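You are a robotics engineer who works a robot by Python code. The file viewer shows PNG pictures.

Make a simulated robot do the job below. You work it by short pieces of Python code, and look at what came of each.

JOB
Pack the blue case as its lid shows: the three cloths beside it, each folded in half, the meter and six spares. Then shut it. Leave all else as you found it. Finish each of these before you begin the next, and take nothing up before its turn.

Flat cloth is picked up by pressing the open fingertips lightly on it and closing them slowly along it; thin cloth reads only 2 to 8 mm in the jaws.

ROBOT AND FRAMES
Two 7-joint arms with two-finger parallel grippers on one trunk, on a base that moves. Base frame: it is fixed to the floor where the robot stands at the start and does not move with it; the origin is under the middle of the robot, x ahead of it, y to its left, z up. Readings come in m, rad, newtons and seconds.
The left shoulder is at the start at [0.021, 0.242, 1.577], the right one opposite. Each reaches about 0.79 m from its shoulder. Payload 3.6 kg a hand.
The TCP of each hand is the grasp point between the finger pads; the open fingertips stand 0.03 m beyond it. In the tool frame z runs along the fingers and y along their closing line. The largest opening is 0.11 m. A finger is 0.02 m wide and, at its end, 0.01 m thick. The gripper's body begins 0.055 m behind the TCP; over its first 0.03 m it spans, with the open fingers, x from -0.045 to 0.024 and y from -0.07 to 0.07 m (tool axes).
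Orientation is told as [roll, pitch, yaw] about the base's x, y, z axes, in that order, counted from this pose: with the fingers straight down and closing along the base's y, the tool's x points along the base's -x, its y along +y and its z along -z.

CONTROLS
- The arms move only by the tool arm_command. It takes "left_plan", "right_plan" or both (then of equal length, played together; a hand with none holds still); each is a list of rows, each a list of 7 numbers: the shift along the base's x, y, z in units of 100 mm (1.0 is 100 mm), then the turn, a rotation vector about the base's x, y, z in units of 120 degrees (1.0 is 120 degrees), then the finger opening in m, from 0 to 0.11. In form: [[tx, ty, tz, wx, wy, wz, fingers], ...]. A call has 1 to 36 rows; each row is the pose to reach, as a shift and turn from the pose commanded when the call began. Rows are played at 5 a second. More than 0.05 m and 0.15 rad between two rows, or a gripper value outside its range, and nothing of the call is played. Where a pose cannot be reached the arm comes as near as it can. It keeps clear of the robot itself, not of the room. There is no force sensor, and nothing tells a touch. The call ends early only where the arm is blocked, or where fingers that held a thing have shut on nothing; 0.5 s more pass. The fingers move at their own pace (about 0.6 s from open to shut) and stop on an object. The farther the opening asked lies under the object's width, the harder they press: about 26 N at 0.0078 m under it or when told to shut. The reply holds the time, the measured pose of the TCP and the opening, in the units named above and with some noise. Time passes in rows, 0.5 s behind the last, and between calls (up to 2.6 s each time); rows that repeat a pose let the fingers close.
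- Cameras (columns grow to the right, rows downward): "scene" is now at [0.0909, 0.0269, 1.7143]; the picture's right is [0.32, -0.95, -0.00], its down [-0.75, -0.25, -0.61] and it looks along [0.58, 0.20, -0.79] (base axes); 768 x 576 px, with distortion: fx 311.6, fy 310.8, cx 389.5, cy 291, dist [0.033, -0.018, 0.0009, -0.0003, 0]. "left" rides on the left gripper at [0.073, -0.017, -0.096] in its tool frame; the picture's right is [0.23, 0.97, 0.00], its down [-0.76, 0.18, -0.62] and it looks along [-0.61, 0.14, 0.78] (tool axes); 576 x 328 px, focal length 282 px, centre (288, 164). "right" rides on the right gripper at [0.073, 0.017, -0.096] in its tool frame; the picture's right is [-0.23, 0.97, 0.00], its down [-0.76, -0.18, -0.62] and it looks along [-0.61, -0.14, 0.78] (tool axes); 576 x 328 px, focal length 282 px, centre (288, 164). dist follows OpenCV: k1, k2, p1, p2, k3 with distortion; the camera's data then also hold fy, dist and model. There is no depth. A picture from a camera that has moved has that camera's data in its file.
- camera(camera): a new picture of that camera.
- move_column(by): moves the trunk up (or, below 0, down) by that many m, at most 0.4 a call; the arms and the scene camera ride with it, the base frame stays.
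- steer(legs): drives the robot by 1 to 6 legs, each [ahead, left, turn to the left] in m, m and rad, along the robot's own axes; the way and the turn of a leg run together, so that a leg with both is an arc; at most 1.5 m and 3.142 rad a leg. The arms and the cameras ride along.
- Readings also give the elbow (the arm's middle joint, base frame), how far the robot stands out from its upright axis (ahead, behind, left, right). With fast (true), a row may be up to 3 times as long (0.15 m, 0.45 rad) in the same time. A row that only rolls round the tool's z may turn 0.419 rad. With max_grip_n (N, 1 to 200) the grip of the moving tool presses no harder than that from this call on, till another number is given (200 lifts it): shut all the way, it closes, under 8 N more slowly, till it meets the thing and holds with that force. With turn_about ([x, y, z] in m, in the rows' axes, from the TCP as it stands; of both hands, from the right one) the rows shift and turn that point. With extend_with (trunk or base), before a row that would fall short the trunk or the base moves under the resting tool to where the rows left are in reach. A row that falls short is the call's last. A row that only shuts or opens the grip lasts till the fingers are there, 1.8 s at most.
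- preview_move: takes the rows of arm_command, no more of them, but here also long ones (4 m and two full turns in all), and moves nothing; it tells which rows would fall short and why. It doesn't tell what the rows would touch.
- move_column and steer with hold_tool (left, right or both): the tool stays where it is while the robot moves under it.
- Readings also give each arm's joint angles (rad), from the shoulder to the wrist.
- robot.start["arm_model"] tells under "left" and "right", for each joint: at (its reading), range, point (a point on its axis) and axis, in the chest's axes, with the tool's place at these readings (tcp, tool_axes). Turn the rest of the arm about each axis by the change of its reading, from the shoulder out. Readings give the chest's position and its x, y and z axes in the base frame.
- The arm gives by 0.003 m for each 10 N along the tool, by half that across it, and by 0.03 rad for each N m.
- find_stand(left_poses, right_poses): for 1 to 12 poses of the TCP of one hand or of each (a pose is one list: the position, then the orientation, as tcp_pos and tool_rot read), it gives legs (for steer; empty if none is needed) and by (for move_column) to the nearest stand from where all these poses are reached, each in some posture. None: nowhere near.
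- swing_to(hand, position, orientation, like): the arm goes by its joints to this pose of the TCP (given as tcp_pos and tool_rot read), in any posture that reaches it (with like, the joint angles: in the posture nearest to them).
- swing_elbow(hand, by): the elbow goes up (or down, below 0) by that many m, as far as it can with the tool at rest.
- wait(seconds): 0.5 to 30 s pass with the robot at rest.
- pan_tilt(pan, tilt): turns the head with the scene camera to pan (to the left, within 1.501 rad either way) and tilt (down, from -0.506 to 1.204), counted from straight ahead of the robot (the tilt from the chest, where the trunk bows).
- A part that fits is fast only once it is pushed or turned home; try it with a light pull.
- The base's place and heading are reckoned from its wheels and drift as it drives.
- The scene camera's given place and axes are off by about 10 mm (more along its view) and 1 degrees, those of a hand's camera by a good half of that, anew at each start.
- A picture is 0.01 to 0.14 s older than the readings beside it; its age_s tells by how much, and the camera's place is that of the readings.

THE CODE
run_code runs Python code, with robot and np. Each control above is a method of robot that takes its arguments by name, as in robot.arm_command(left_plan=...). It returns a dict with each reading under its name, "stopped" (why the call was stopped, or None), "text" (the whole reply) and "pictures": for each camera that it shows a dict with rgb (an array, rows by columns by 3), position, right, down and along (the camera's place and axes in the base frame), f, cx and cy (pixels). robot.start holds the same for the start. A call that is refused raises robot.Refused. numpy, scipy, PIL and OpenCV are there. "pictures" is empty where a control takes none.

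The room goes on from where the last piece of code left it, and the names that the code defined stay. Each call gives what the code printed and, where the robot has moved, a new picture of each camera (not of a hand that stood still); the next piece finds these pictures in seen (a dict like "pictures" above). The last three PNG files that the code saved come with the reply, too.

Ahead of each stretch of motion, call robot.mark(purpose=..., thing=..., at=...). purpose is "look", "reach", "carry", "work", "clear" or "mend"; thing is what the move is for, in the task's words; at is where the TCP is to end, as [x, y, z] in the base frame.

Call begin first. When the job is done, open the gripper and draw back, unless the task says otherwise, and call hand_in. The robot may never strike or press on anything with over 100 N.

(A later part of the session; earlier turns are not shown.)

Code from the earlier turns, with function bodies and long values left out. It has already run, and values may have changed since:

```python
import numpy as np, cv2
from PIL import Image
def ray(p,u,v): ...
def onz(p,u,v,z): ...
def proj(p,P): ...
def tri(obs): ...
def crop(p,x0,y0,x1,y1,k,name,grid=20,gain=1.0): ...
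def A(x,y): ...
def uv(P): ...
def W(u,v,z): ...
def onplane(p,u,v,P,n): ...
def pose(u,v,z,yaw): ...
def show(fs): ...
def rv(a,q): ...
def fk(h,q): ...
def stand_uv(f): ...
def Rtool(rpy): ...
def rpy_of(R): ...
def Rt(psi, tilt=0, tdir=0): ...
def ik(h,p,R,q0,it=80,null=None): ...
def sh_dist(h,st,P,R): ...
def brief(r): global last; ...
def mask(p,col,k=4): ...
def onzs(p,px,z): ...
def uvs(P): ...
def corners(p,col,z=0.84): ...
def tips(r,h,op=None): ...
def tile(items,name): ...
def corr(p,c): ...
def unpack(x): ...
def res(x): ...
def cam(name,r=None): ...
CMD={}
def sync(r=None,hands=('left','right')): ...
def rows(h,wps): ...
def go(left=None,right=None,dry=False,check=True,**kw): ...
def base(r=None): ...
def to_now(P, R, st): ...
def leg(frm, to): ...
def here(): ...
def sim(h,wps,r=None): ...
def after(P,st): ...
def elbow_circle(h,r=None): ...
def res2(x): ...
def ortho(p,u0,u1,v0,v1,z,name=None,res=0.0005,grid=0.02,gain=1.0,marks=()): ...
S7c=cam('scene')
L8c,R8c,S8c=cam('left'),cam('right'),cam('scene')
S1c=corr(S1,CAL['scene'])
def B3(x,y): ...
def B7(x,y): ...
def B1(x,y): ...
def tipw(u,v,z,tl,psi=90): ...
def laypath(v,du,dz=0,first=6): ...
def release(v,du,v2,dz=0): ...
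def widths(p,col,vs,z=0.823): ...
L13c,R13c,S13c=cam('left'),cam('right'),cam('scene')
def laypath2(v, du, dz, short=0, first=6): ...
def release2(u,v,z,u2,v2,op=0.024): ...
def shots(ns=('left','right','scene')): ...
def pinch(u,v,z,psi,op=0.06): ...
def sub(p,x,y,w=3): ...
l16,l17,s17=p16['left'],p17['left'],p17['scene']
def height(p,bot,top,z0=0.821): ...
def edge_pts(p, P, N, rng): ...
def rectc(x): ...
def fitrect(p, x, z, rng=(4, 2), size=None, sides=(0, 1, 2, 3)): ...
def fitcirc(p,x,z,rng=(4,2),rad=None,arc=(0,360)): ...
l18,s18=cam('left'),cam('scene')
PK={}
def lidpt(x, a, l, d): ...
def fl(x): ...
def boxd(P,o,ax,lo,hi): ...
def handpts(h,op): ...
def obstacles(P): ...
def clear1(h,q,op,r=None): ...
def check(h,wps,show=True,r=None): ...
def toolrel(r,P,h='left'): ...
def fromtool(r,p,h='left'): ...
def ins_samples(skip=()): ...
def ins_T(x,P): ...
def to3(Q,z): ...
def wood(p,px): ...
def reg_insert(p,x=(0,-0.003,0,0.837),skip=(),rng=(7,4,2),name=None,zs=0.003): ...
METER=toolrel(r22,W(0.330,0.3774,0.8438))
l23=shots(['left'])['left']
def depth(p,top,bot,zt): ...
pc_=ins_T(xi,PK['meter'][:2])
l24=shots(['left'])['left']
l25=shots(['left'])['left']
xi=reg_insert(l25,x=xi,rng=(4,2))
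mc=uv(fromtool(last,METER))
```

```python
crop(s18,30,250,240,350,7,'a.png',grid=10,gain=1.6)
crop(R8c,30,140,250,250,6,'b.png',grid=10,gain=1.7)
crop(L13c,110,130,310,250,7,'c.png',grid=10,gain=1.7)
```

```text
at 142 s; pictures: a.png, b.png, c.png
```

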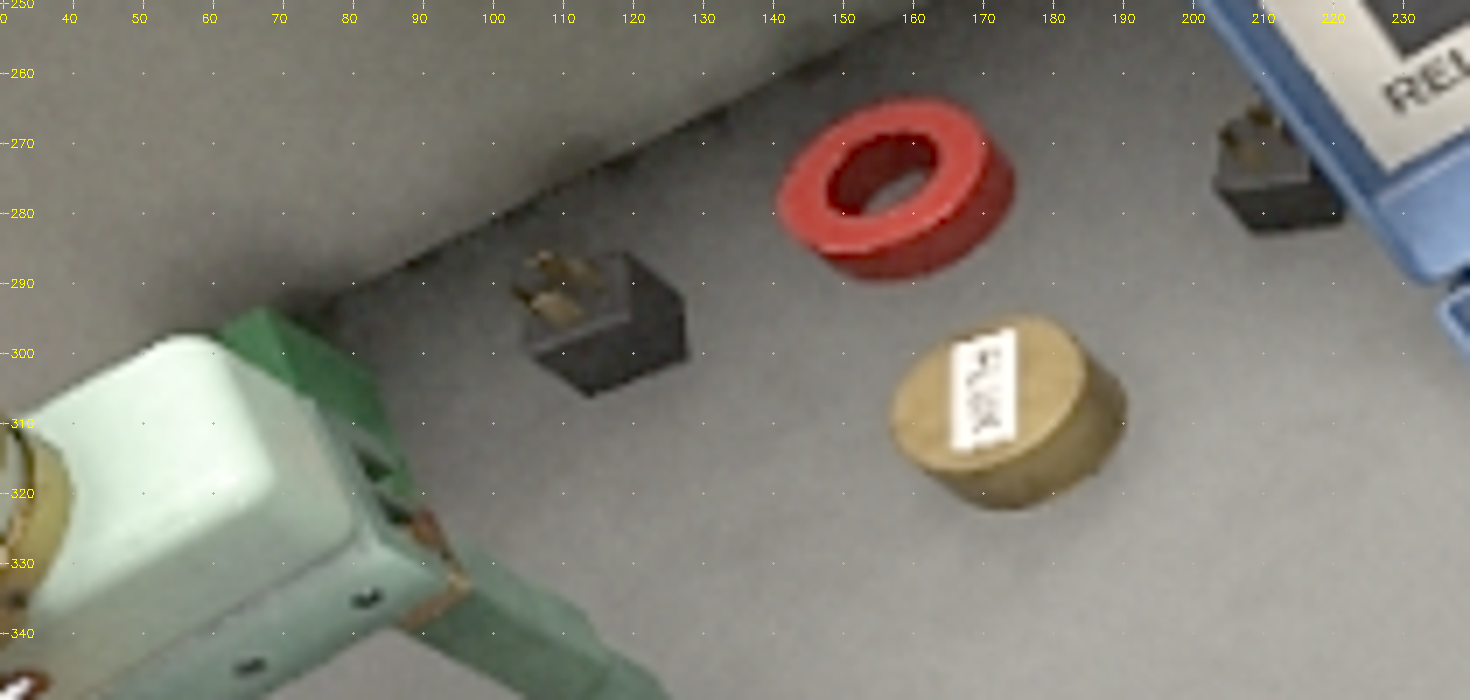

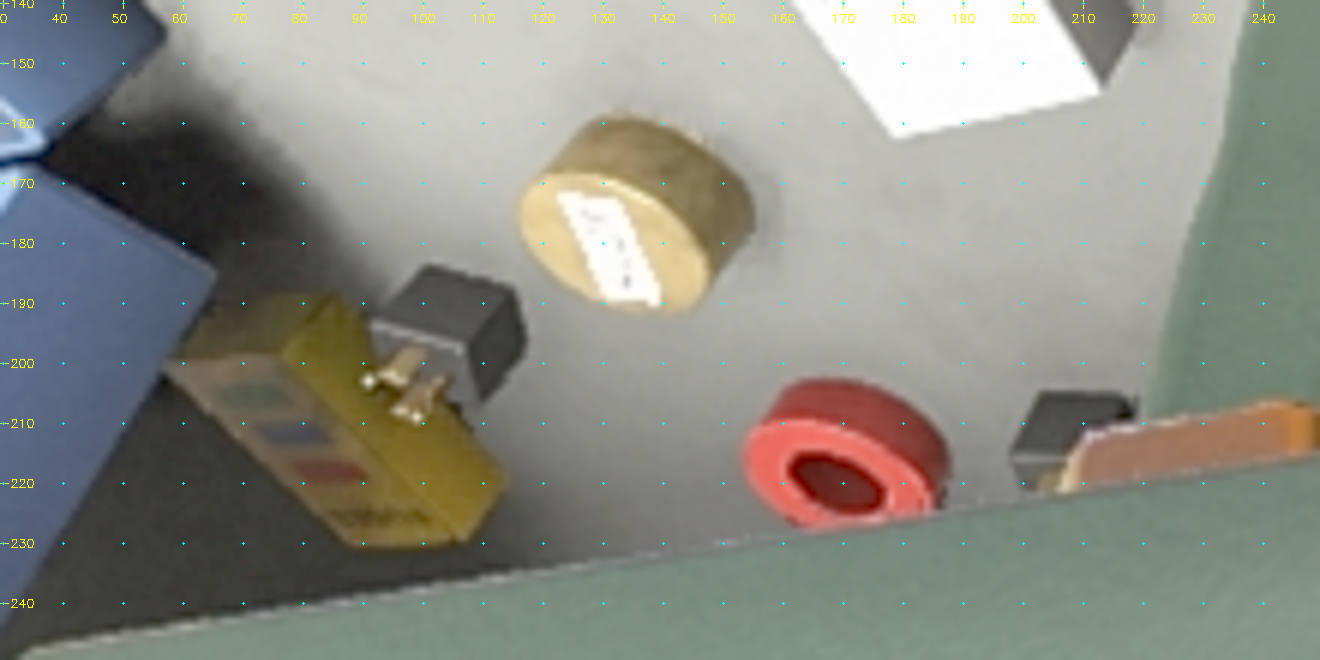

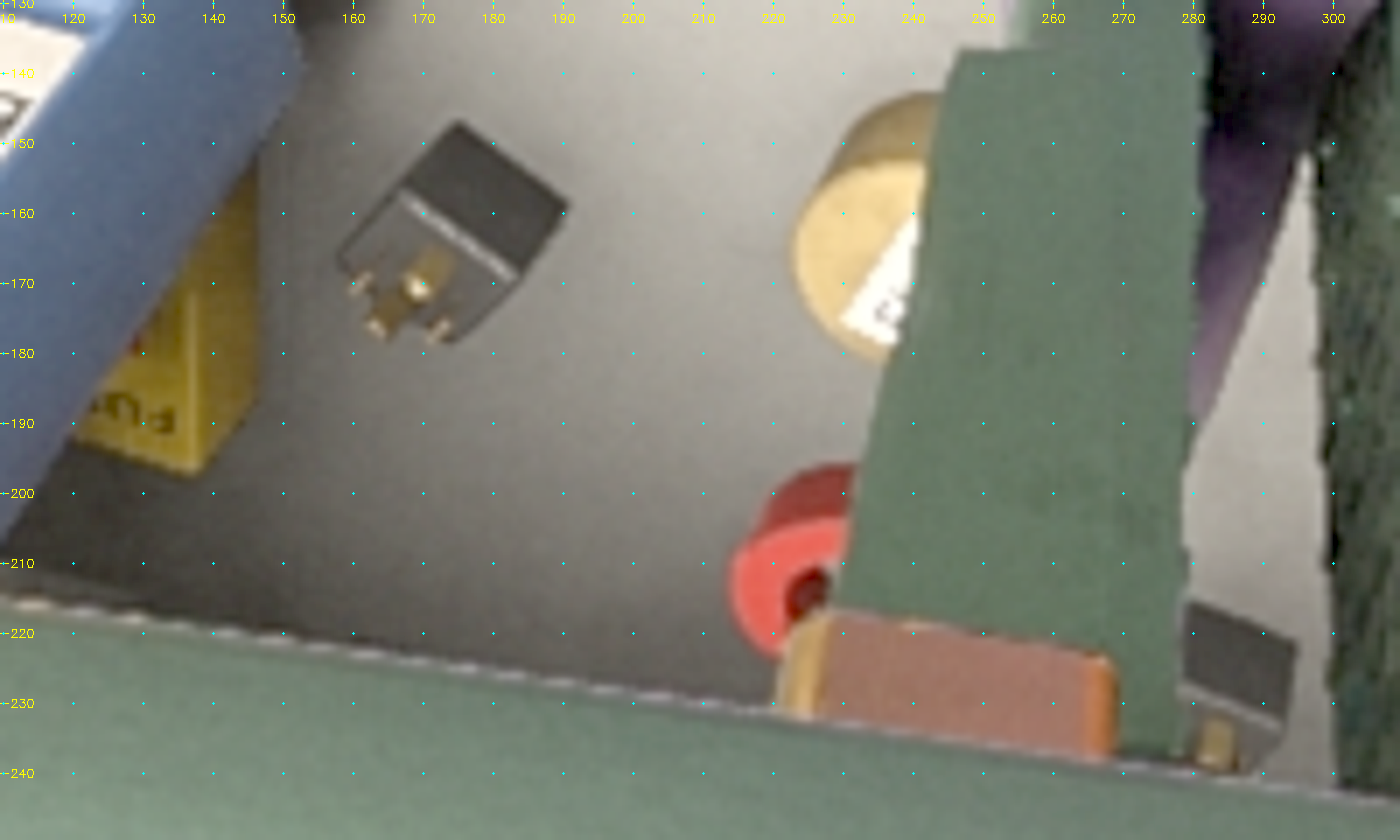

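```python
crop(S7c,400,140,520,230,10,'a.png',grid=10,gain=2.0)
crop(S1c,105,255,200,335,12,'b.png',grid=10,gain=2.0)
crop(L8c,0,0,200,140,6,'c.png',grid=10,gain=1.6)
```

```text
at 142 s; pictures: a.png, b.png, c.png
```

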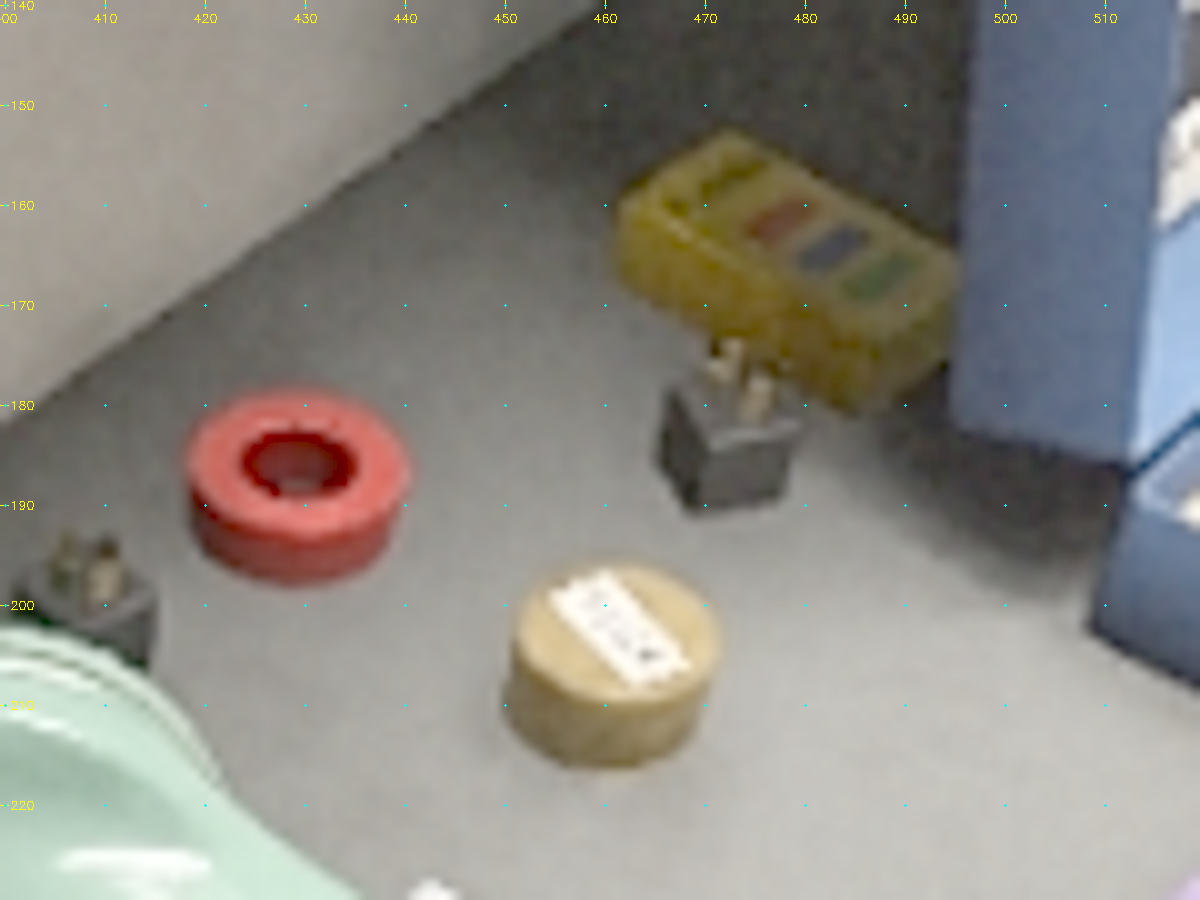

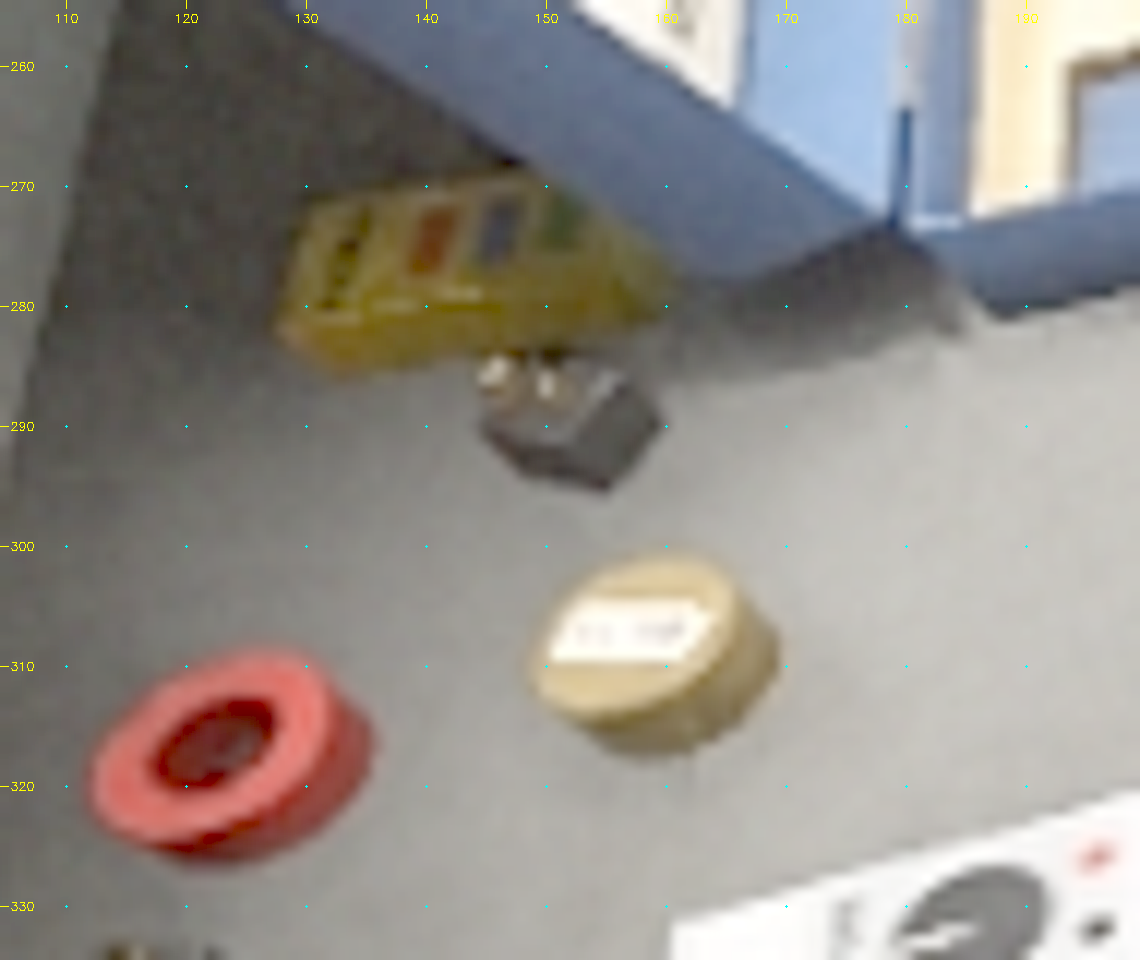

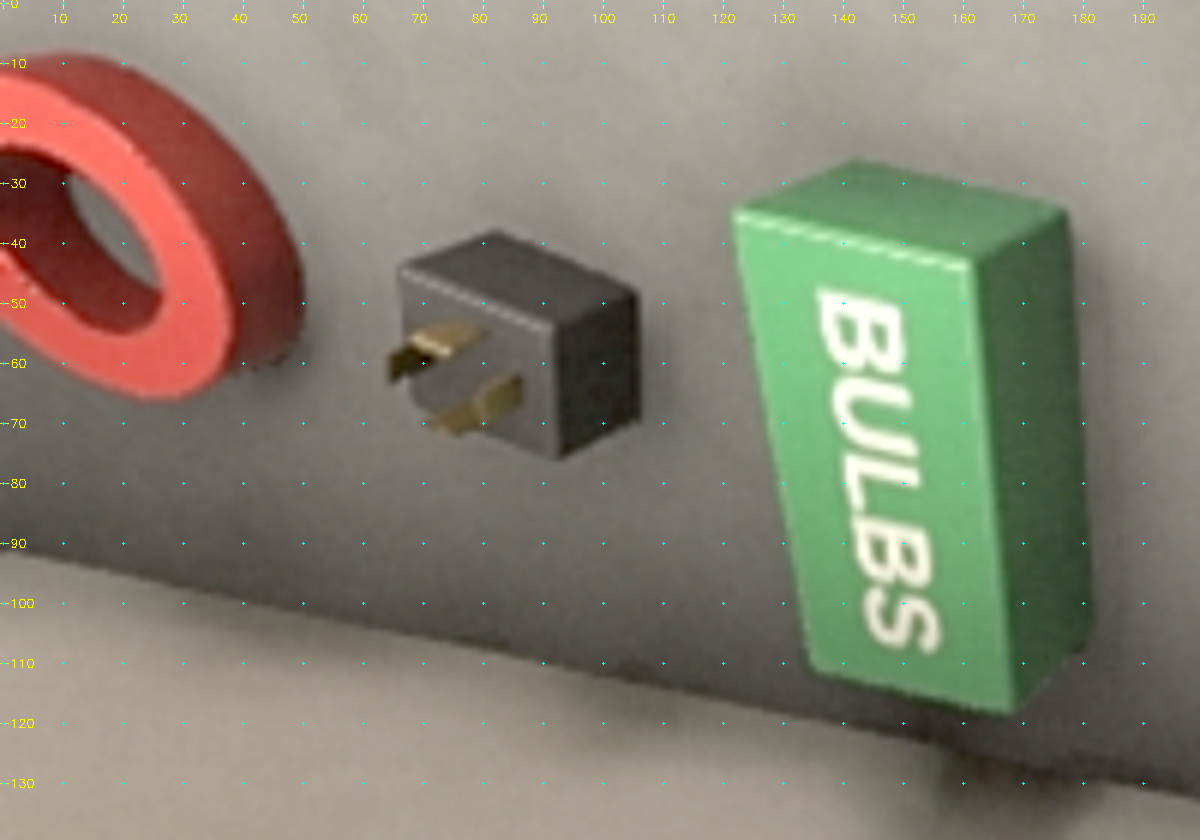

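```python
def pr(n,p,pts,z): print(n,[np.round(uv(onz(p,*q,z))[:2],4).tolist() for q in pts])
print('bulb h',height(L8c,(177.5,34.5),(161.7,43.5),0.822),'relay h',height(L8c,(106,48),(92,54),0.822),height(s18,(114,306.3),(104.5,299.3)),'fuse h',height(S7c,(484.5,181),(486,173.5)),height(R8c,(113.5,219.5),(107.5,229.8)))
pr('bulbs L8',L8c,[(121.5,34.5),(161.7,43.5),(168.5,118.5),(134.5,111)],0.857)
pr('bulbs s17',s17,[(53,334.5),(77,322),(67.5,293.5)],0.857)
pr('relay1 L8',L8c,[(66,43.5),(92,54),(92,76.3)],0.848)
pr('relay1 s18',s18,[(114,306.3),(128,300.7),(127.3,292.8)],0.821)
pr('relay2 L13',L13c,[(166.7,156.7),(184,169.3),(174.5,178),(157.7,166.5)],0.848)
pr('relay2 L13 bot',L13c,[(175,146.6),(191,158.7)],0.822)
pr('relay2 s18',s18,[(208,283.3),(221.5,282)],0.821)
pr('fuse S7',S7c,[(461,160.3),(472,152.3),(496,166),(486,173.5)],0.847)
pr('fuse R8',R8c,[(107.5,229.8),(88,230.5),(57,201),(76,198.5)],0.847)
pr('fuse L13',L13c,[(137.5,197),(137,170)],0.847);pr('fuse L13 bot',L13c,[(146.5,186),(146.3,152)],0.822)
pr('lid corner R8',R8c,[(65.5,185.5)],0.85);pr('lid corner L13',L13c,[(152,139)],0.85)
for z in(0.841,0.845):
    print(z,'flux',fitcirc(s18,[0.475,0.42,0.0245],z,rng=(4,2),arc=(20,200)),'tape',fitcirc(s18,[0.476,0.52,0.028],z,rng=(4,2),arc=(20,200)))
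Image.fromarray(np.hstack([ortho(s18,0.34,0.62,0.36,0.6,0.843,res=0.0004,gain=1.5),ortho(S7c,0.44,0.72,0.36,0.6,0.847,res=0.0004,gain=1.7)])).save('a.png')
```

```text
bulb h (array([0.2982, 0.4814, 0.822 ]), np.float64(0.8565876758588981)) relay h (array([0.3829, 0.5129, 0.822 ]), np.float64(0.8450288010241906)) (array([0.3879, 0.5092, 0.821 ]), np.float64(0.8468882018054005)) fuse h (array([0.6088, 0.4367, 0.821 ]), np.float64(0.8439943421655243)) (array([0.6167, 0.5292, 0.821 ]), np.float64(0.8443483412942998))
bulbs L8 [[0.3371, 0.4813], [0.2978, 0.4815], [0.2991, 0.5643], [0.3387, 0.5642]]
bulbs s17 [[0.302, 0.4804], [0.3407, 0.4788], [0.344, 0.5598]]
relay1 L8 [[0.4067, 0.5062], [0.3805, 0.5114], [0.3874, 0.5373]]
relay1 s18 [[0.3879, 0.5092], [0.4129, 0.5041], [0.4184, 0.5252]]
relay2 L13 [[0.5689, 0.4229], [0.5465, 0.4366], [0.5598, 0.4568], [0.582, 0.4438]]
relay2 L13 bot [[0.5703, 0.4252], [0.5481, 0.439]]
relay2 s18 [[0.5506, 0.4361], [0.573, 0.4202]]
fuse S7 [[0.6062, 0.5189], [0.6566, 0.5182], [0.6489, 0.435], [0.6041, 0.4367]]
fuse R8 [[0.6105, 0.5284], [0.6581, 0.5252], [0.65, 0.4405], [0.6039, 0.441]]
fuse L13 [[0.6179, 0.5164], [0.6123, 0.4612]]
fuse L13 bot [[0.618, 0.5169], [0.6119, 0.4481]]
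lid corner R8 [[0.5911, 0.4083]]
lid corner L13 [[0.585, 0.399]]
0.841 flux (array([0.4716, 0.4175, 0.0196]), 32) tape (array([0.482 , 0.5114, 0.0269]), 54)
0.845 flux (array([0.4766, 0.4112, 0.0235]), 38) tape (array([0.4652, 0.5203, 0.0265]), 11)
at 142 s; pictures: a.png
```

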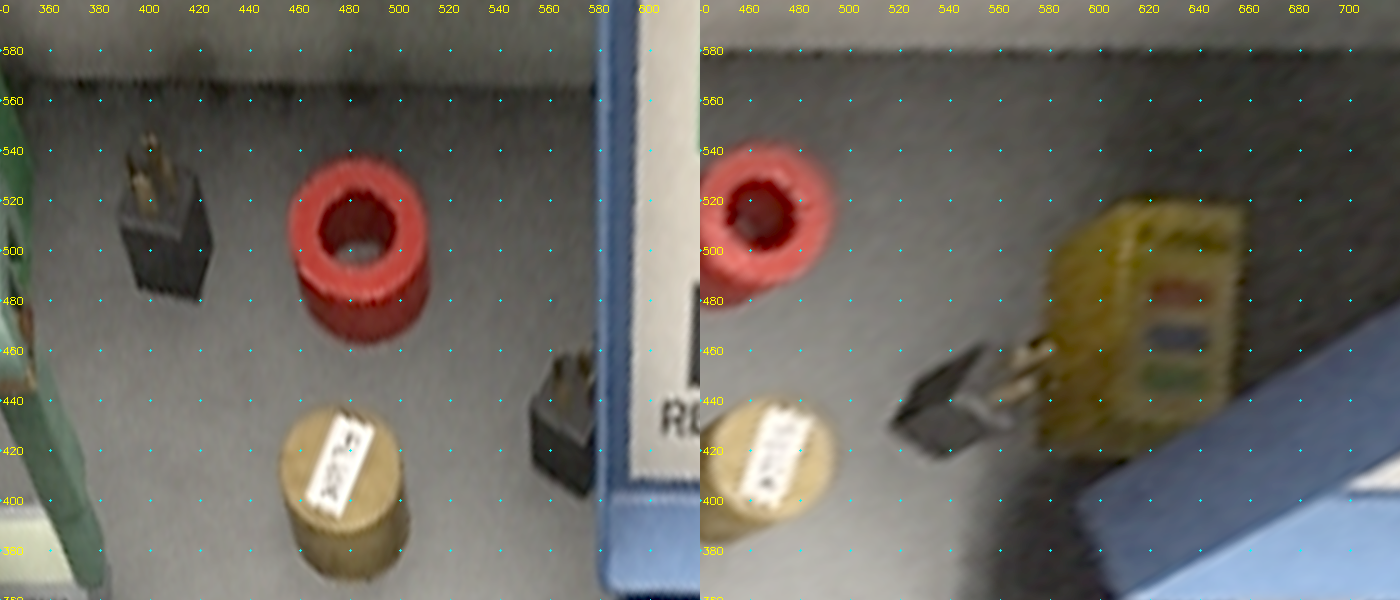

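```python
CMD['left'][2]=0.058
wl=[(1,W(0.6335,0.2505,0.8712),None,0.058),(1,None,None,0.065),(1,None,None,0.065),(4,W(0.632,0.25,0.915),None,0.066),(5,W(0.515,0.29,0.925),Rt(89.5),0.07),(6,W(0.4766,0.408,0.900),Rt(90),0.07)]
w=check('left',wl)
# keep the grip shut during the first row, which only lowers
y,_=rows('left',wl)
def go2(h,wps,shut=0,**kw):
    y,end=rows(h,wps)
    for i in range(shut): y[i][6]=0.0
    t=robot.preview_move(**{h+'_plan':y})['text']
    if 'every row is in reach' not in t: print('PREVIEW',t);return None
    r=robot.arm_command(**{h+'_plan':y},**kw);CMD[h]=end;brief(r)
    print(' err',np.round(1000*(uv(r[h+'_tcp_pos'])-uv(end[0])),1));return r
if w['sill'][0]>0.015 and w['lid'][0]>0.015:
    robot.mark(purpose="clear",thing="meter",at=list(W(0.632,0.25,0.915)))
    wl1=wl[:4];r=go2('left',wl1,shut=1)
    l26=shots(['left'])['left'];xi=reg_insert(l26,x=xi,rng=(6,3))
    print(fitrect(l26,[0.6335,0.2513,0.0574,0.1115,-0.9],0.850,rng=(6,2),size=None))
    robot.mark(purpose="reach",thing="flux tin",at=list(W(0.4766,0.412,0.864)))
    r=go(left=wl[4:])
    l27=shots(['left'])['left']
    ortho(l27,0.43,0.63,0.36,0.56,0.843,'a.png',res=0.0002,grid=0.01,gain=1.3)
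```

```text
left {'sill': (0.153, 'elbow', 14), 'wall': (0.128, 'wrist', 18), 'lid': (0.017, 'body', 14), 'case': (0.001, 'fing', 2), 'table': (0.021, 'fing', 1)} 
  ikerr 0.0002 margins [1.38 1.12 1.8  0.36 1.15 0.67 0.54] end elbow [0.2253 0.2719 1.1367] [ 0.26  1.17 -0.38  1.72  1.68 -1.74  1.7 ]
t 144.2 stopped None {"left joints allow a turn about the tool's z of": [5.585, -0.524]}
l uvz [0.6325 0.2501 0.9153] rot [0.0, 0.002, 1.126] op 0.0646 elb [0.3456 0.2695 1.0709] q [0.63, 0.778, -0.778, 1.957, 1.698, -2.178, 2.463]
r uvz [ 0.9197 -0.1004  0.9752] rot [0.002, -0.003, 0.711] op 0.0605 elb [ 0.9455 -0.3856  1.1132] q [0.93, 0.764, -1.005, 2.035, 1.925, -2.248, 1.428]
base [ 0.4813 -0.1947] 39.1 out [0.46, 0.31, 0.53, 0.52] chest [ 0.5041 -0.1777  1.2641] [0.0843, 0.0224, 0.9962]
 err [0.5 0.1 0.3]
insert [ 0.0001 -0.0042  0.2116  0.8385] inliers 69 of 76 {'fuses1': 12, 'fuses2': 8, 'fuses3': 16, 'meter0': 1, 'meter1': 32}
(array([ 0.6344,  0.2523,  0.0573,  0.1111, -0.7665]), [(0, 8), (1, 20), (2, 25), (3, 25)])
t 146.9 stopped None {"left joints allow a turn about the tool's z of": [4.712, -1.222]}
l uvz [0.4773 0.4083 0.9005] rot [-0.002, 0.002, 1.146] op 0.0707 elb [0.225  0.2732 1.14  ] q [0.269, 1.178, -0.4, 1.714, 1.688, -1.728, 1.702]
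r uvz [ 0.9197 -0.1004  0.9753] rot [0.002, -0.003, 0.711] op 0.0605 elb [ 0.9456 -0.3853  1.114 ] q [0.929, 0.764, -1.005, 2.035, 1.925, -2.248, 1.426]
base [ 0.4813 -0.1947] 39.1 out [0.46, 0.31, 0.6, 0.52] chest [ 0.5039 -0.1776  1.2644] [0.0841, 0.0224, 0.9962]
 err left [0.7 0.3 0.5] mm 0.003
at 147 s; pictures: scene, left, a.png
```

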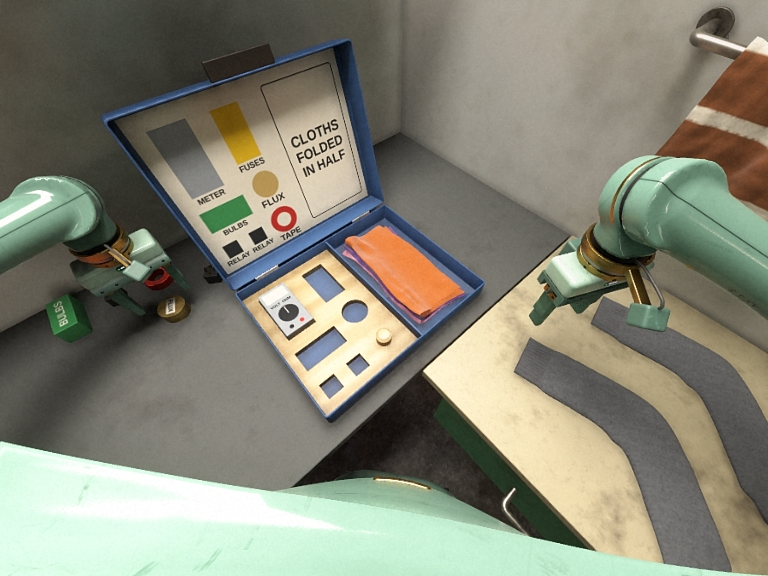

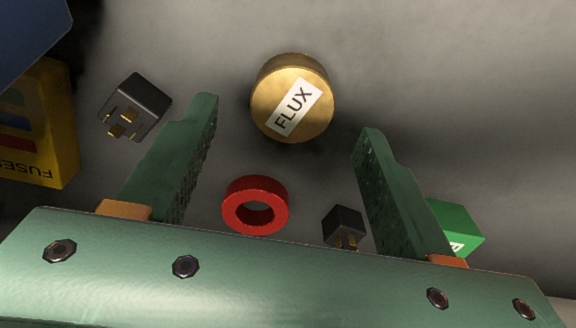

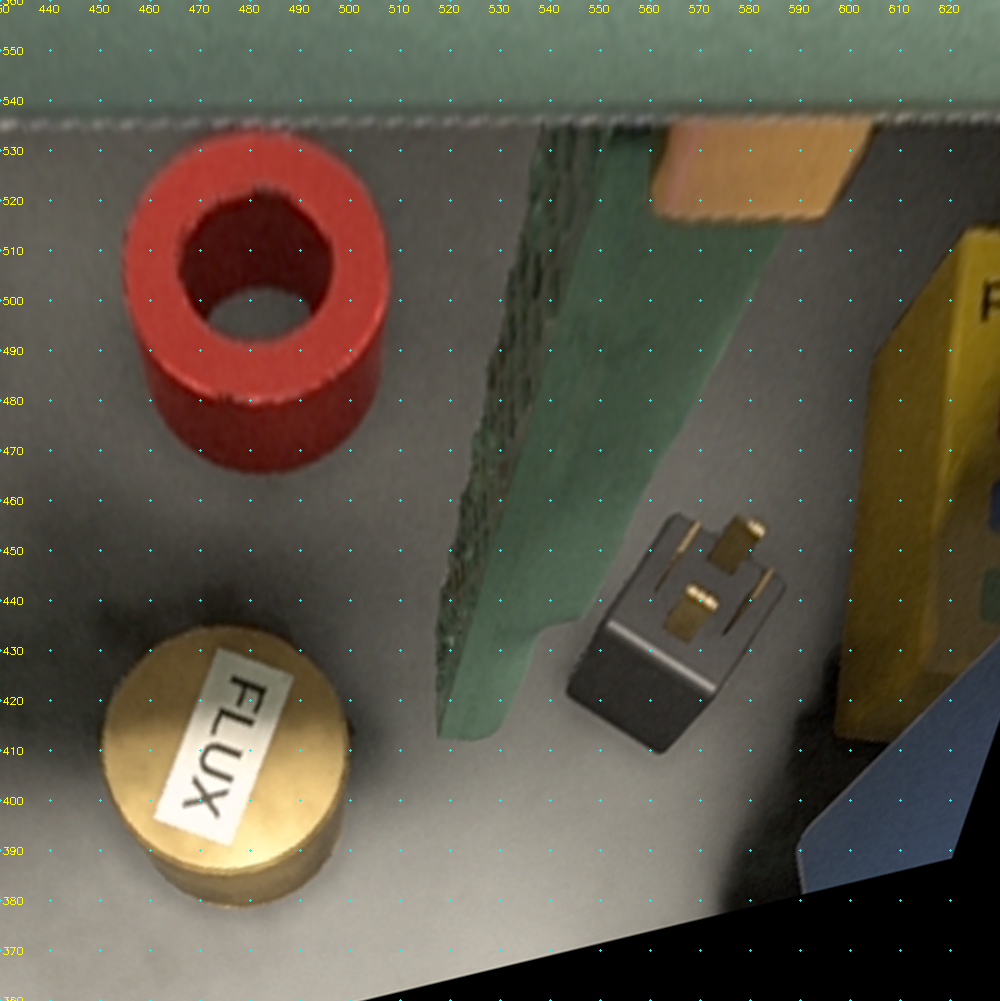

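```python
x,k=fitcirc(l27,[0.475,0.4107,0.0245],0.843,rng=(3,2));print(x,k)
r=go(left=[(5,W(x[0]-0.0005,x[1],0.8635),Rt(90),0.066)])
l28=shots(['left'])['left'];x2,k=fitcirc(l28,x,0.843,rng=(5,2));print(x2,k)
if abs(uv(r['left_tcp_pos'])[2]-0.8635)<0.0015 and k>30 and np.linalg.norm(x2[:2]-x[:2])<0.003:
    r=go(left=[(1,None,None,0.0),(1,None,None,0.0)],max_grip_n=12)
    l29=shots(['left'])['left'];r29=last
    for z in(0.841,0.843,0.845): print(z,fitcirc(l29,x2,z,rng=(5,2)))
    ortho(l29,0.43,0.52,0.37,0.45,0.843,'a.png',res=0.0001,grid=0.01,gain=1.3)
```

```text
[0.4747 0.4107 0.0242] 60
t 148.2 stopped None {"left joints allow a turn about the tool's z of": [4.538, -1.222]}
l uvz [0.475  0.4106 0.8632] rot [-0.002, 0.003, 1.146] op 0.0675 elb [0.2327 0.2634 1.1159] q [0.237, 1.093, -0.389, 1.627, 1.592, -1.679, 1.625]
r uvz [ 0.9196 -0.1003  0.9753] rot [0.002, -0.003, 0.711] op 0.0605 elb [ 0.9456 -0.3853  1.114 ] q [0.929, 0.764, -1.005, 2.033, 1.923, -2.248, 1.426]
base [ 0.4813 -0.1947] 39.1 out [0.46, 0.31, 0.58, 0.51] chest [ 0.504  -0.1776  1.2649] [0.0839, 0.0224, 0.9962]
 err left [ 0.7 -0.1 -0.3] mm 0.004
[0.4743 0.4106 0.0242] 60
t 150.1 stopped None {"left joints allow a turn about the tool's z of": [4.538, -1.222]}
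l uvz [0.4744 0.4108 0.8635] rot [0.0, 0.005, 1.147] op 0.049 elb [0.2322 0.2641 1.1161] q [0.241, 1.093, -0.391, 1.625, 1.595, -1.682, 1.625]
r uvz [ 0.9196 -0.1002  0.9752] rot [0.002, -0.003, 0.711] op 0.0605 elb [ 0.9456 -0.3853  1.114 ] q [0.929, 0.764, -1.005, 2.033, 1.923, -2.248, 1.426]
base [ 0.4813 -0.1947] 39.1 out [0.46, 0.31, 0.58, 0.51] chest [ 0.504  -0.1775  1.2649] [0.0839, 0.0225, 0.9962]
 err left [0.2 0.1 0. ] mm 0.005
0.841 (array([0.4737, 0.4118, 0.0247]), 58)
0.843 (array([0.474 , 0.4105, 0.0243]), 56)
0.845 (array([0.4743, 0.4092, 0.0239]), 56)
at 150 s; pictures: scene, left, a.png
```

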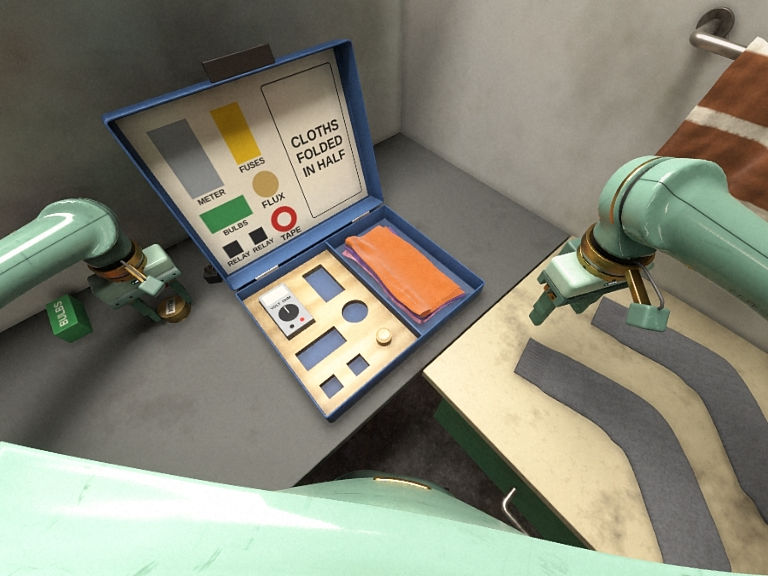

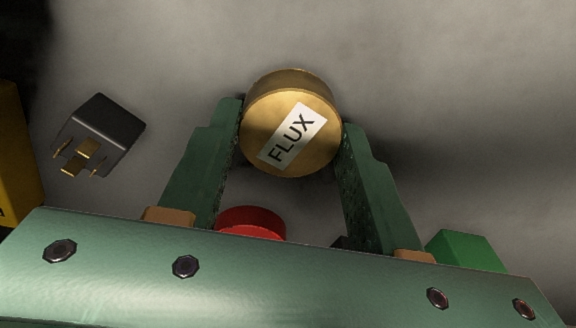

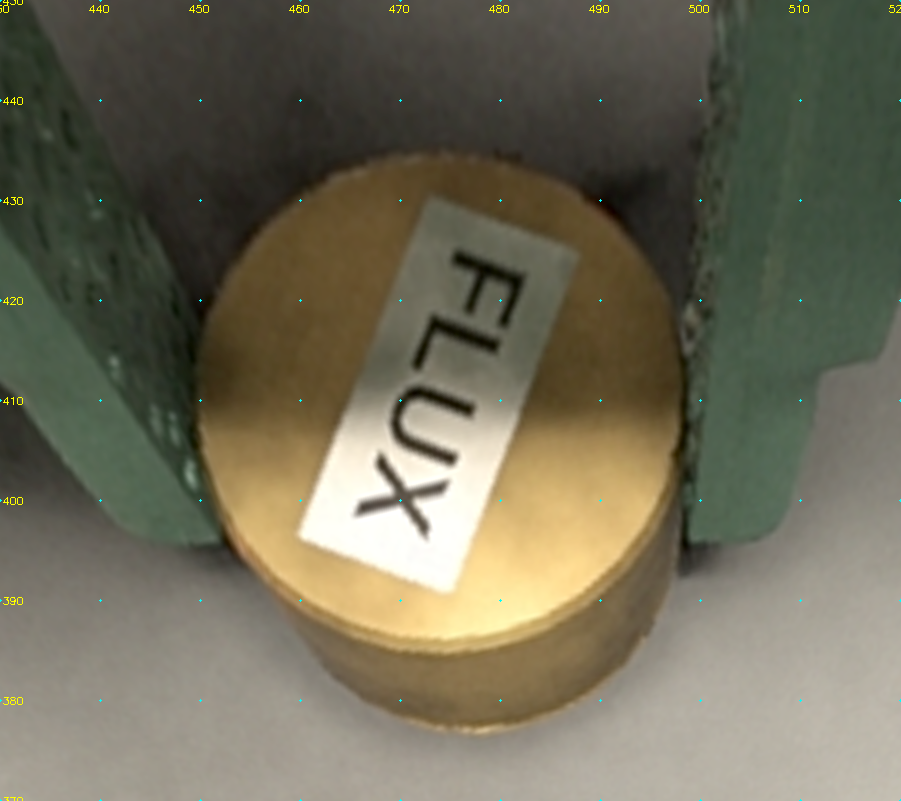

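```python
OBJ=toolrel(r29,W(0.4739,0.4108,0.8425))
def safe(w,**lim):
    L=dict(sill=0.015,wall=0.005,lid=0.008,case=-0.001,table=0.0);L.update(lim)
    ok=all(w[k][0]>=L[k] for k in L)
    if not ok: print('NOT SAFE')
    return ok
wl=[(4,W(0.474,0.40,0.91),Rt(90),0.0),(5,W(0.53,0.28,0.935),Rt(85)),(6,W(0.715,0.17,0.925),Rt(76)),(4,W(0.7323,0.1624,0.890),Rt(75))]
if safe(check('left',wl)):
    robot.mark(purpose="carry",thing="flux tin",at=list(W(0.7323,0.1624,0.872)))
    r=go(left=wl)
    l30=shots(['left'])['left'];xi=reg_insert(l30,x=(0,-0.0045,0.2,0.839),name='a.png')
    oc=uv(fromtool(last,OBJ));print(oc,fitcirc(l30,[oc[0],oc[1],0.0244],oc[2],rng=(4,2)),'pocket',ins_T(xi,PK['flux'][:2]))
```

```text
left {'sill': (0.147, 'elbow', 6), 'wall': (0.127, 'wrist', 1), 'lid': (0.014, 'body', 7), 'case': (0.036, 'fing', 19), 'table': (0.022, 'fing', 1)} 
  ikerr 0.0002 margins [1.38 0.79 1.62 0.33 1.09 0.51 0.45] end elbow [0.4518 0.218  1.0344] [ 0.72  0.39 -0.93  1.74  1.56 -2.27  2.39]
t 154.3 stopped None {"left joints allow a turn about the tool's z of": [5.411, -0.524]}
l uvz [0.7331 0.1628 0.8899] rot [0.0, 0.002, 0.885] op 0.049 elb [0.4526 0.2214 1.0369] q [0.735, 0.4, -0.942, 1.735, 1.571, -2.253, 2.395]
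r uvz [ 0.9198 -0.1004  0.9752] rot [0.002, -0.003, 0.711] op 0.0605 elb [ 0.9456 -0.3853  1.1128] q [0.93, 0.764, -1.005, 2.035, 1.927, -2.25, 1.428]
base [ 0.4813 -0.1947] 39.1 out [0.48, 0.31, 0.42, 0.52] chest [ 0.5043 -0.1776  1.2642] [0.0843, 0.0224, 0.9962]
 err left [ 0.8  0.4 -0.1] mm 0.002
insert [ 0.0004 -0.0053  0.376   0.8371] inliers 176 of 201 {'bulbs0': 28, 'bulbs2': 28, 'bulbs3': 12, 'flux': 11, 'fuses0': 15, 'fuses1': 23, 'fuses3': 28, 'meter0': 20, 'meter1': 6, 'meter3': 5}
[0.7326 0.163  0.8689] (array([0.7329, 0.1626, 0.0242]), 56) pocket [0.7327 0.162 ]
at 154 s; pictures: scene, left, a.png
```

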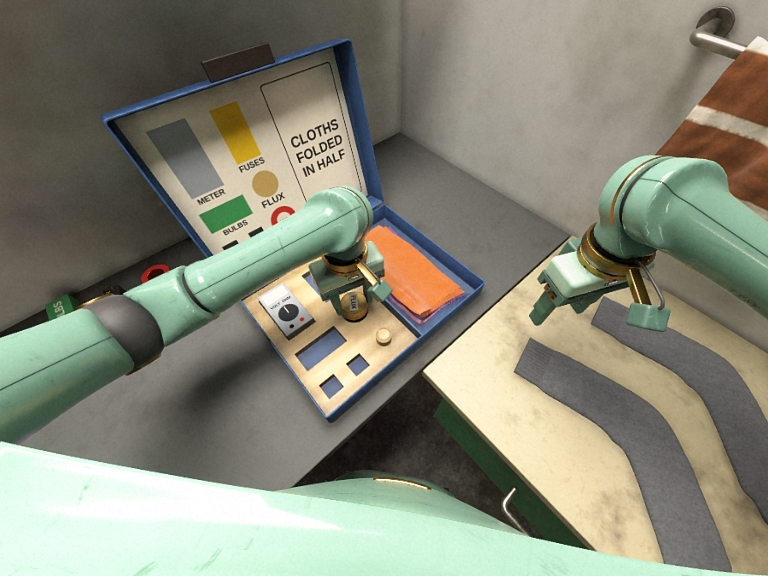

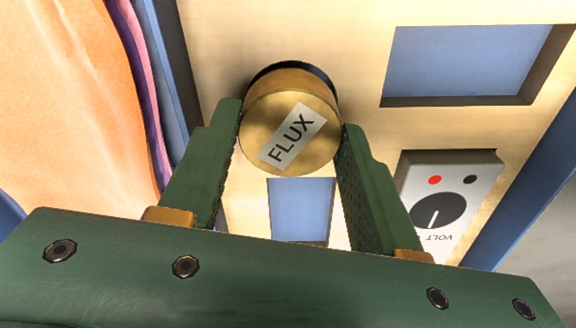

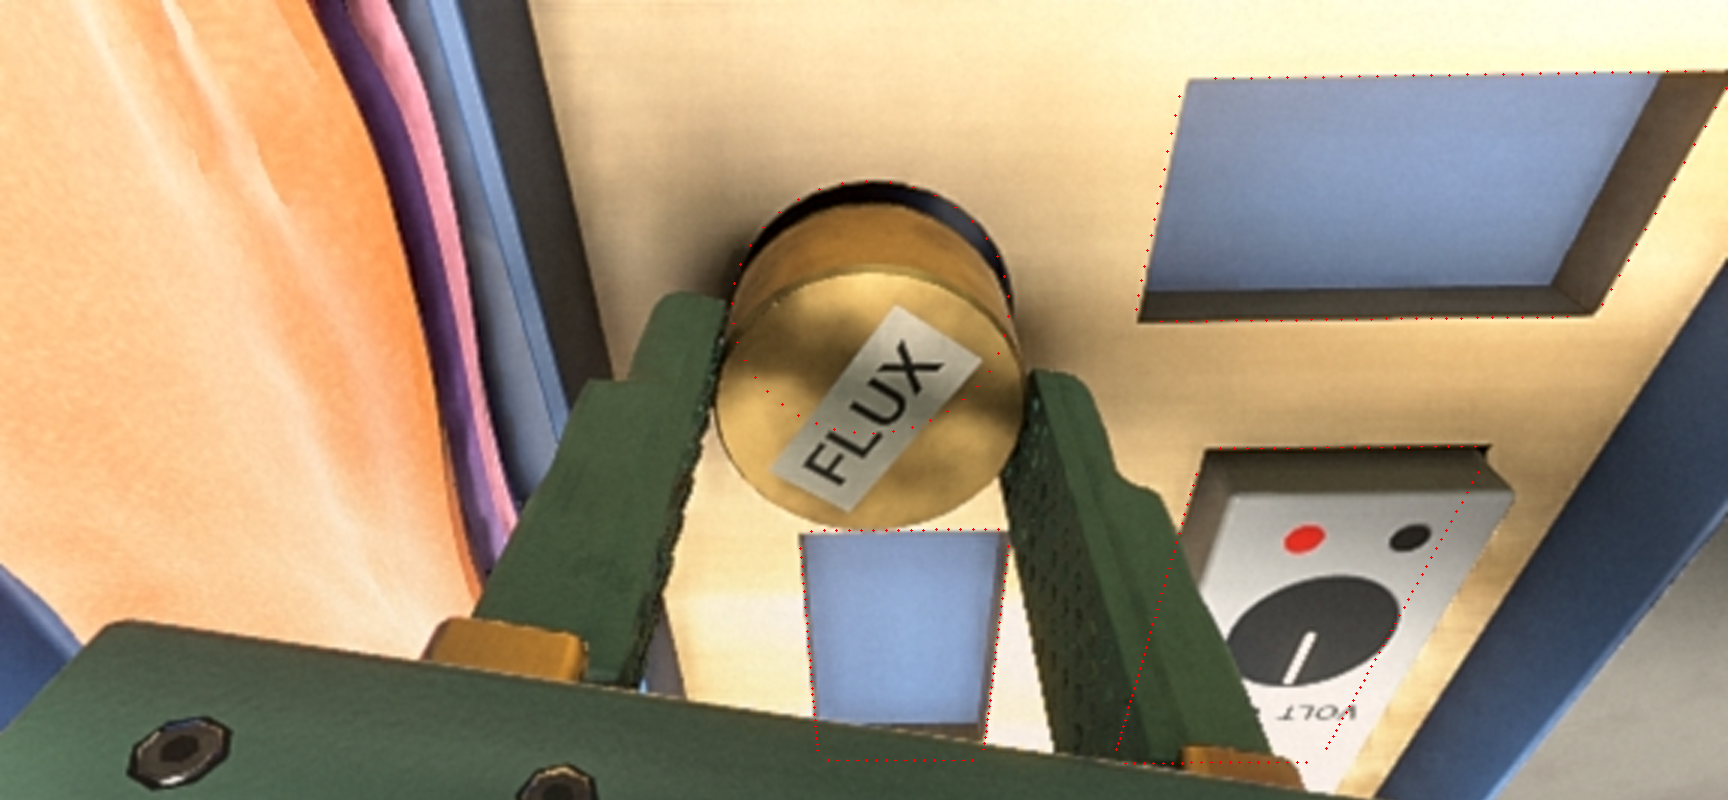

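```python
r=go(left=[(2,W(0.7318,0.1617,0.886),None,0.0),(5,W(0.7318,0.1617,0.8703))])
l31=shots(['left'])['left'];xi=reg_insert(l31,x=xi)
oc=uv(fromtool(last,OBJ));print(oc,fitcirc(l31,[oc[0],oc[1],0.0244],oc[2],rng=(4,2)),'pocket',ins_T(xi,PK['flux'][:2]))
```

```text
t 156.1 stopped None {"left joints allow a turn about the tool's z of": [5.236, -0.698]}
l uvz [0.7325 0.1621 0.8709] rot [-0.002, 0.003, 0.885] op 0.049 elb [0.4494 0.2142 1.029 ] q [0.7, 0.389, -0.939, 1.698, 1.492, -2.189, 2.328]
r uvz [ 0.9198 -0.1004  0.9752] rot [0.002, -0.003, 0.711] op 0.0605 elb [ 0.9456 -0.3853  1.1128] q [0.93, 0.764, -1.005, 2.035, 1.925, -2.25, 1.428]
base [ 0.4813 -0.1947] 39.1 out [0.48, 0.31, 0.41, 0.52] chest [ 0.5043 -0.1776  1.2642] [0.0844, 0.0224, 0.9962]
 err left [0.7 0.4 0.6] mm 0.004
insert [-0.0002 -0.0054  0.3289  0.8374] inliers 130 of 144 {'bulbs0': 23, 'bulbs1': 14, 'bulbs2': 28, 'flux': 13, 'fuses0': 11, 'fuses1': 10, 'fuses3': 7, 'meter0': 17, 'meter1': 6, 'meter3': 1}
[0.7321 0.1622 0.8499] (array([0.7321, 0.1619, 0.0242]), 57) pocket [0.7322 0.1618]
at 156 s; pictures: scene, left
```

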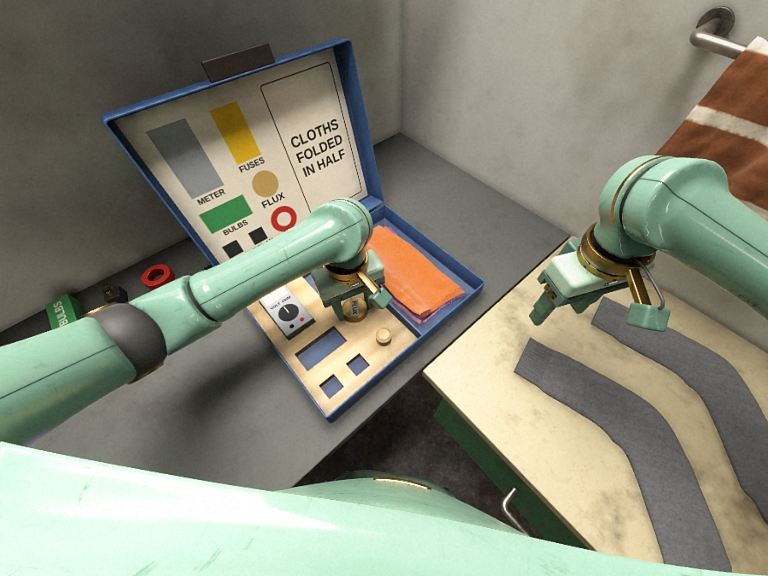

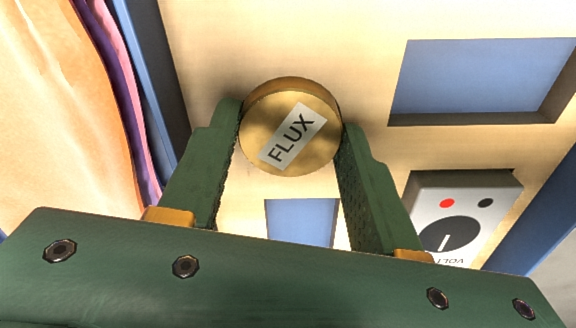

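```python
CMD['left'][2]=0.049
w1=[(1,None,None,0.057),(1,None,None,0.057),(4,W(0.7315,0.1617,0.915),None,0.058)]
robot.mark(purpose="clear",thing="flux tin",at=list(W(0.7315,0.1617,0.915)))
r=go(left=w1)
wl=[(7,W(0.52,0.28,0.93),Rt(85),0.066),(5,W(0.482,0.42,0.915),Rt(90),0.072),(5,W(0.481,0.508,0.893),Rt(90),0.072)]
if safe(check('left',wl)):
    robot.mark(purpose="reach",thing="tape roll",at=list(W(0.481,0.512,0.854)))
    r=go(left=wl)
    l32=shots(['left'])['left']
    for z in(0.836,0.839): print(z,fitcirc(l32,[0.481,0.512,0.0272],z,rng=(4,2)),fitcirc(l32,[0.481,0.512,0.016],z,rng=(4,2)))
    ortho(l32,0.36,0.66,0.44,0.60,0.8385,'a.png',res=0.0002,grid=0.01,gain=1.5)
```

```text
t 157.7 stopped None {"left joints allow a turn about the tool's z of": [5.585, -0.524]}
l uvz [0.7326 0.1622 0.9151] rot [0.0, 0.002, 0.885] op 0.057 elb [0.4571 0.231  1.048 ] q [0.785, 0.417, -0.953, 1.784, 1.681, -2.328, 2.491]
r uvz [ 0.9198 -0.1005  0.9751] rot [0.002, -0.003, 0.711] op 0.0605 elb [ 0.9456 -0.3853  1.1128] q [0.929, 0.764, -1.005, 2.035, 1.925, -2.248, 1.426]
base [ 0.4813 -0.1947] 39.1 out [0.48, 0.31, 0.42, 0.52] chest [ 0.5043 -0.1777  1.2645] [0.0841, 0.0223, 0.9962]
 err left [1.1 0.5 0.1] mm 0.002
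left {'sill': (0.151, 'elbow', 9), 'wall': (0.028, 'wrist', 17), 'lid': (0.016, 'body', 9), 'case': (0.034, 'fing', 4), 'table': (0.043, 'fing', 17)} 
  ikerr 0.0001 margins [1.4  0.88 1.63 0.31 1.13 0.54 0.48] end elbow [0.2966 0.2865 1.1105] [ 0.58  0.96 -0.4   1.18  1.6  -1.85  1.37]
t 161.4 stopped None {"left joints allow a turn about the tool's z of": [4.363, -1.571]}
l uvz [0.4818 0.508  0.8924] rot [-0.002, 0.003, 1.145] op 0.072 elb [0.2972 0.2859 1.1103] q [0.585, 0.958, -0.396, 1.182, 1.604, -1.854, 1.367]
r uvz [ 0.9198 -0.1002  0.9752] rot [0.002, -0.003, 0.711] op 0.0605 elb [ 0.9456 -0.3853  1.1128] q [0.929, 0.764, -1.005, 2.035, 1.923, -2.248, 1.426]
base [ 0.4812 -0.1948] 39.1 out [0.51, 0.31, 0.61, 0.52] chest [ 0.5043 -0.1774  1.2646] [0.0842, 0.0225, 0.9962]
 err left [ 0.8  0.  -0.6] mm 0.004
0.836 (array([0.4807, 0.5147, 0.0278]), 57) (array([0.4807, 0.5144, 0.016 ]), 52)
0.839 (array([0.481 , 0.5131, 0.0272]), 58) (array([0.4811, 0.5128, 0.0157]), 52)
at 161 s; pictures: scene, left, a.png
```

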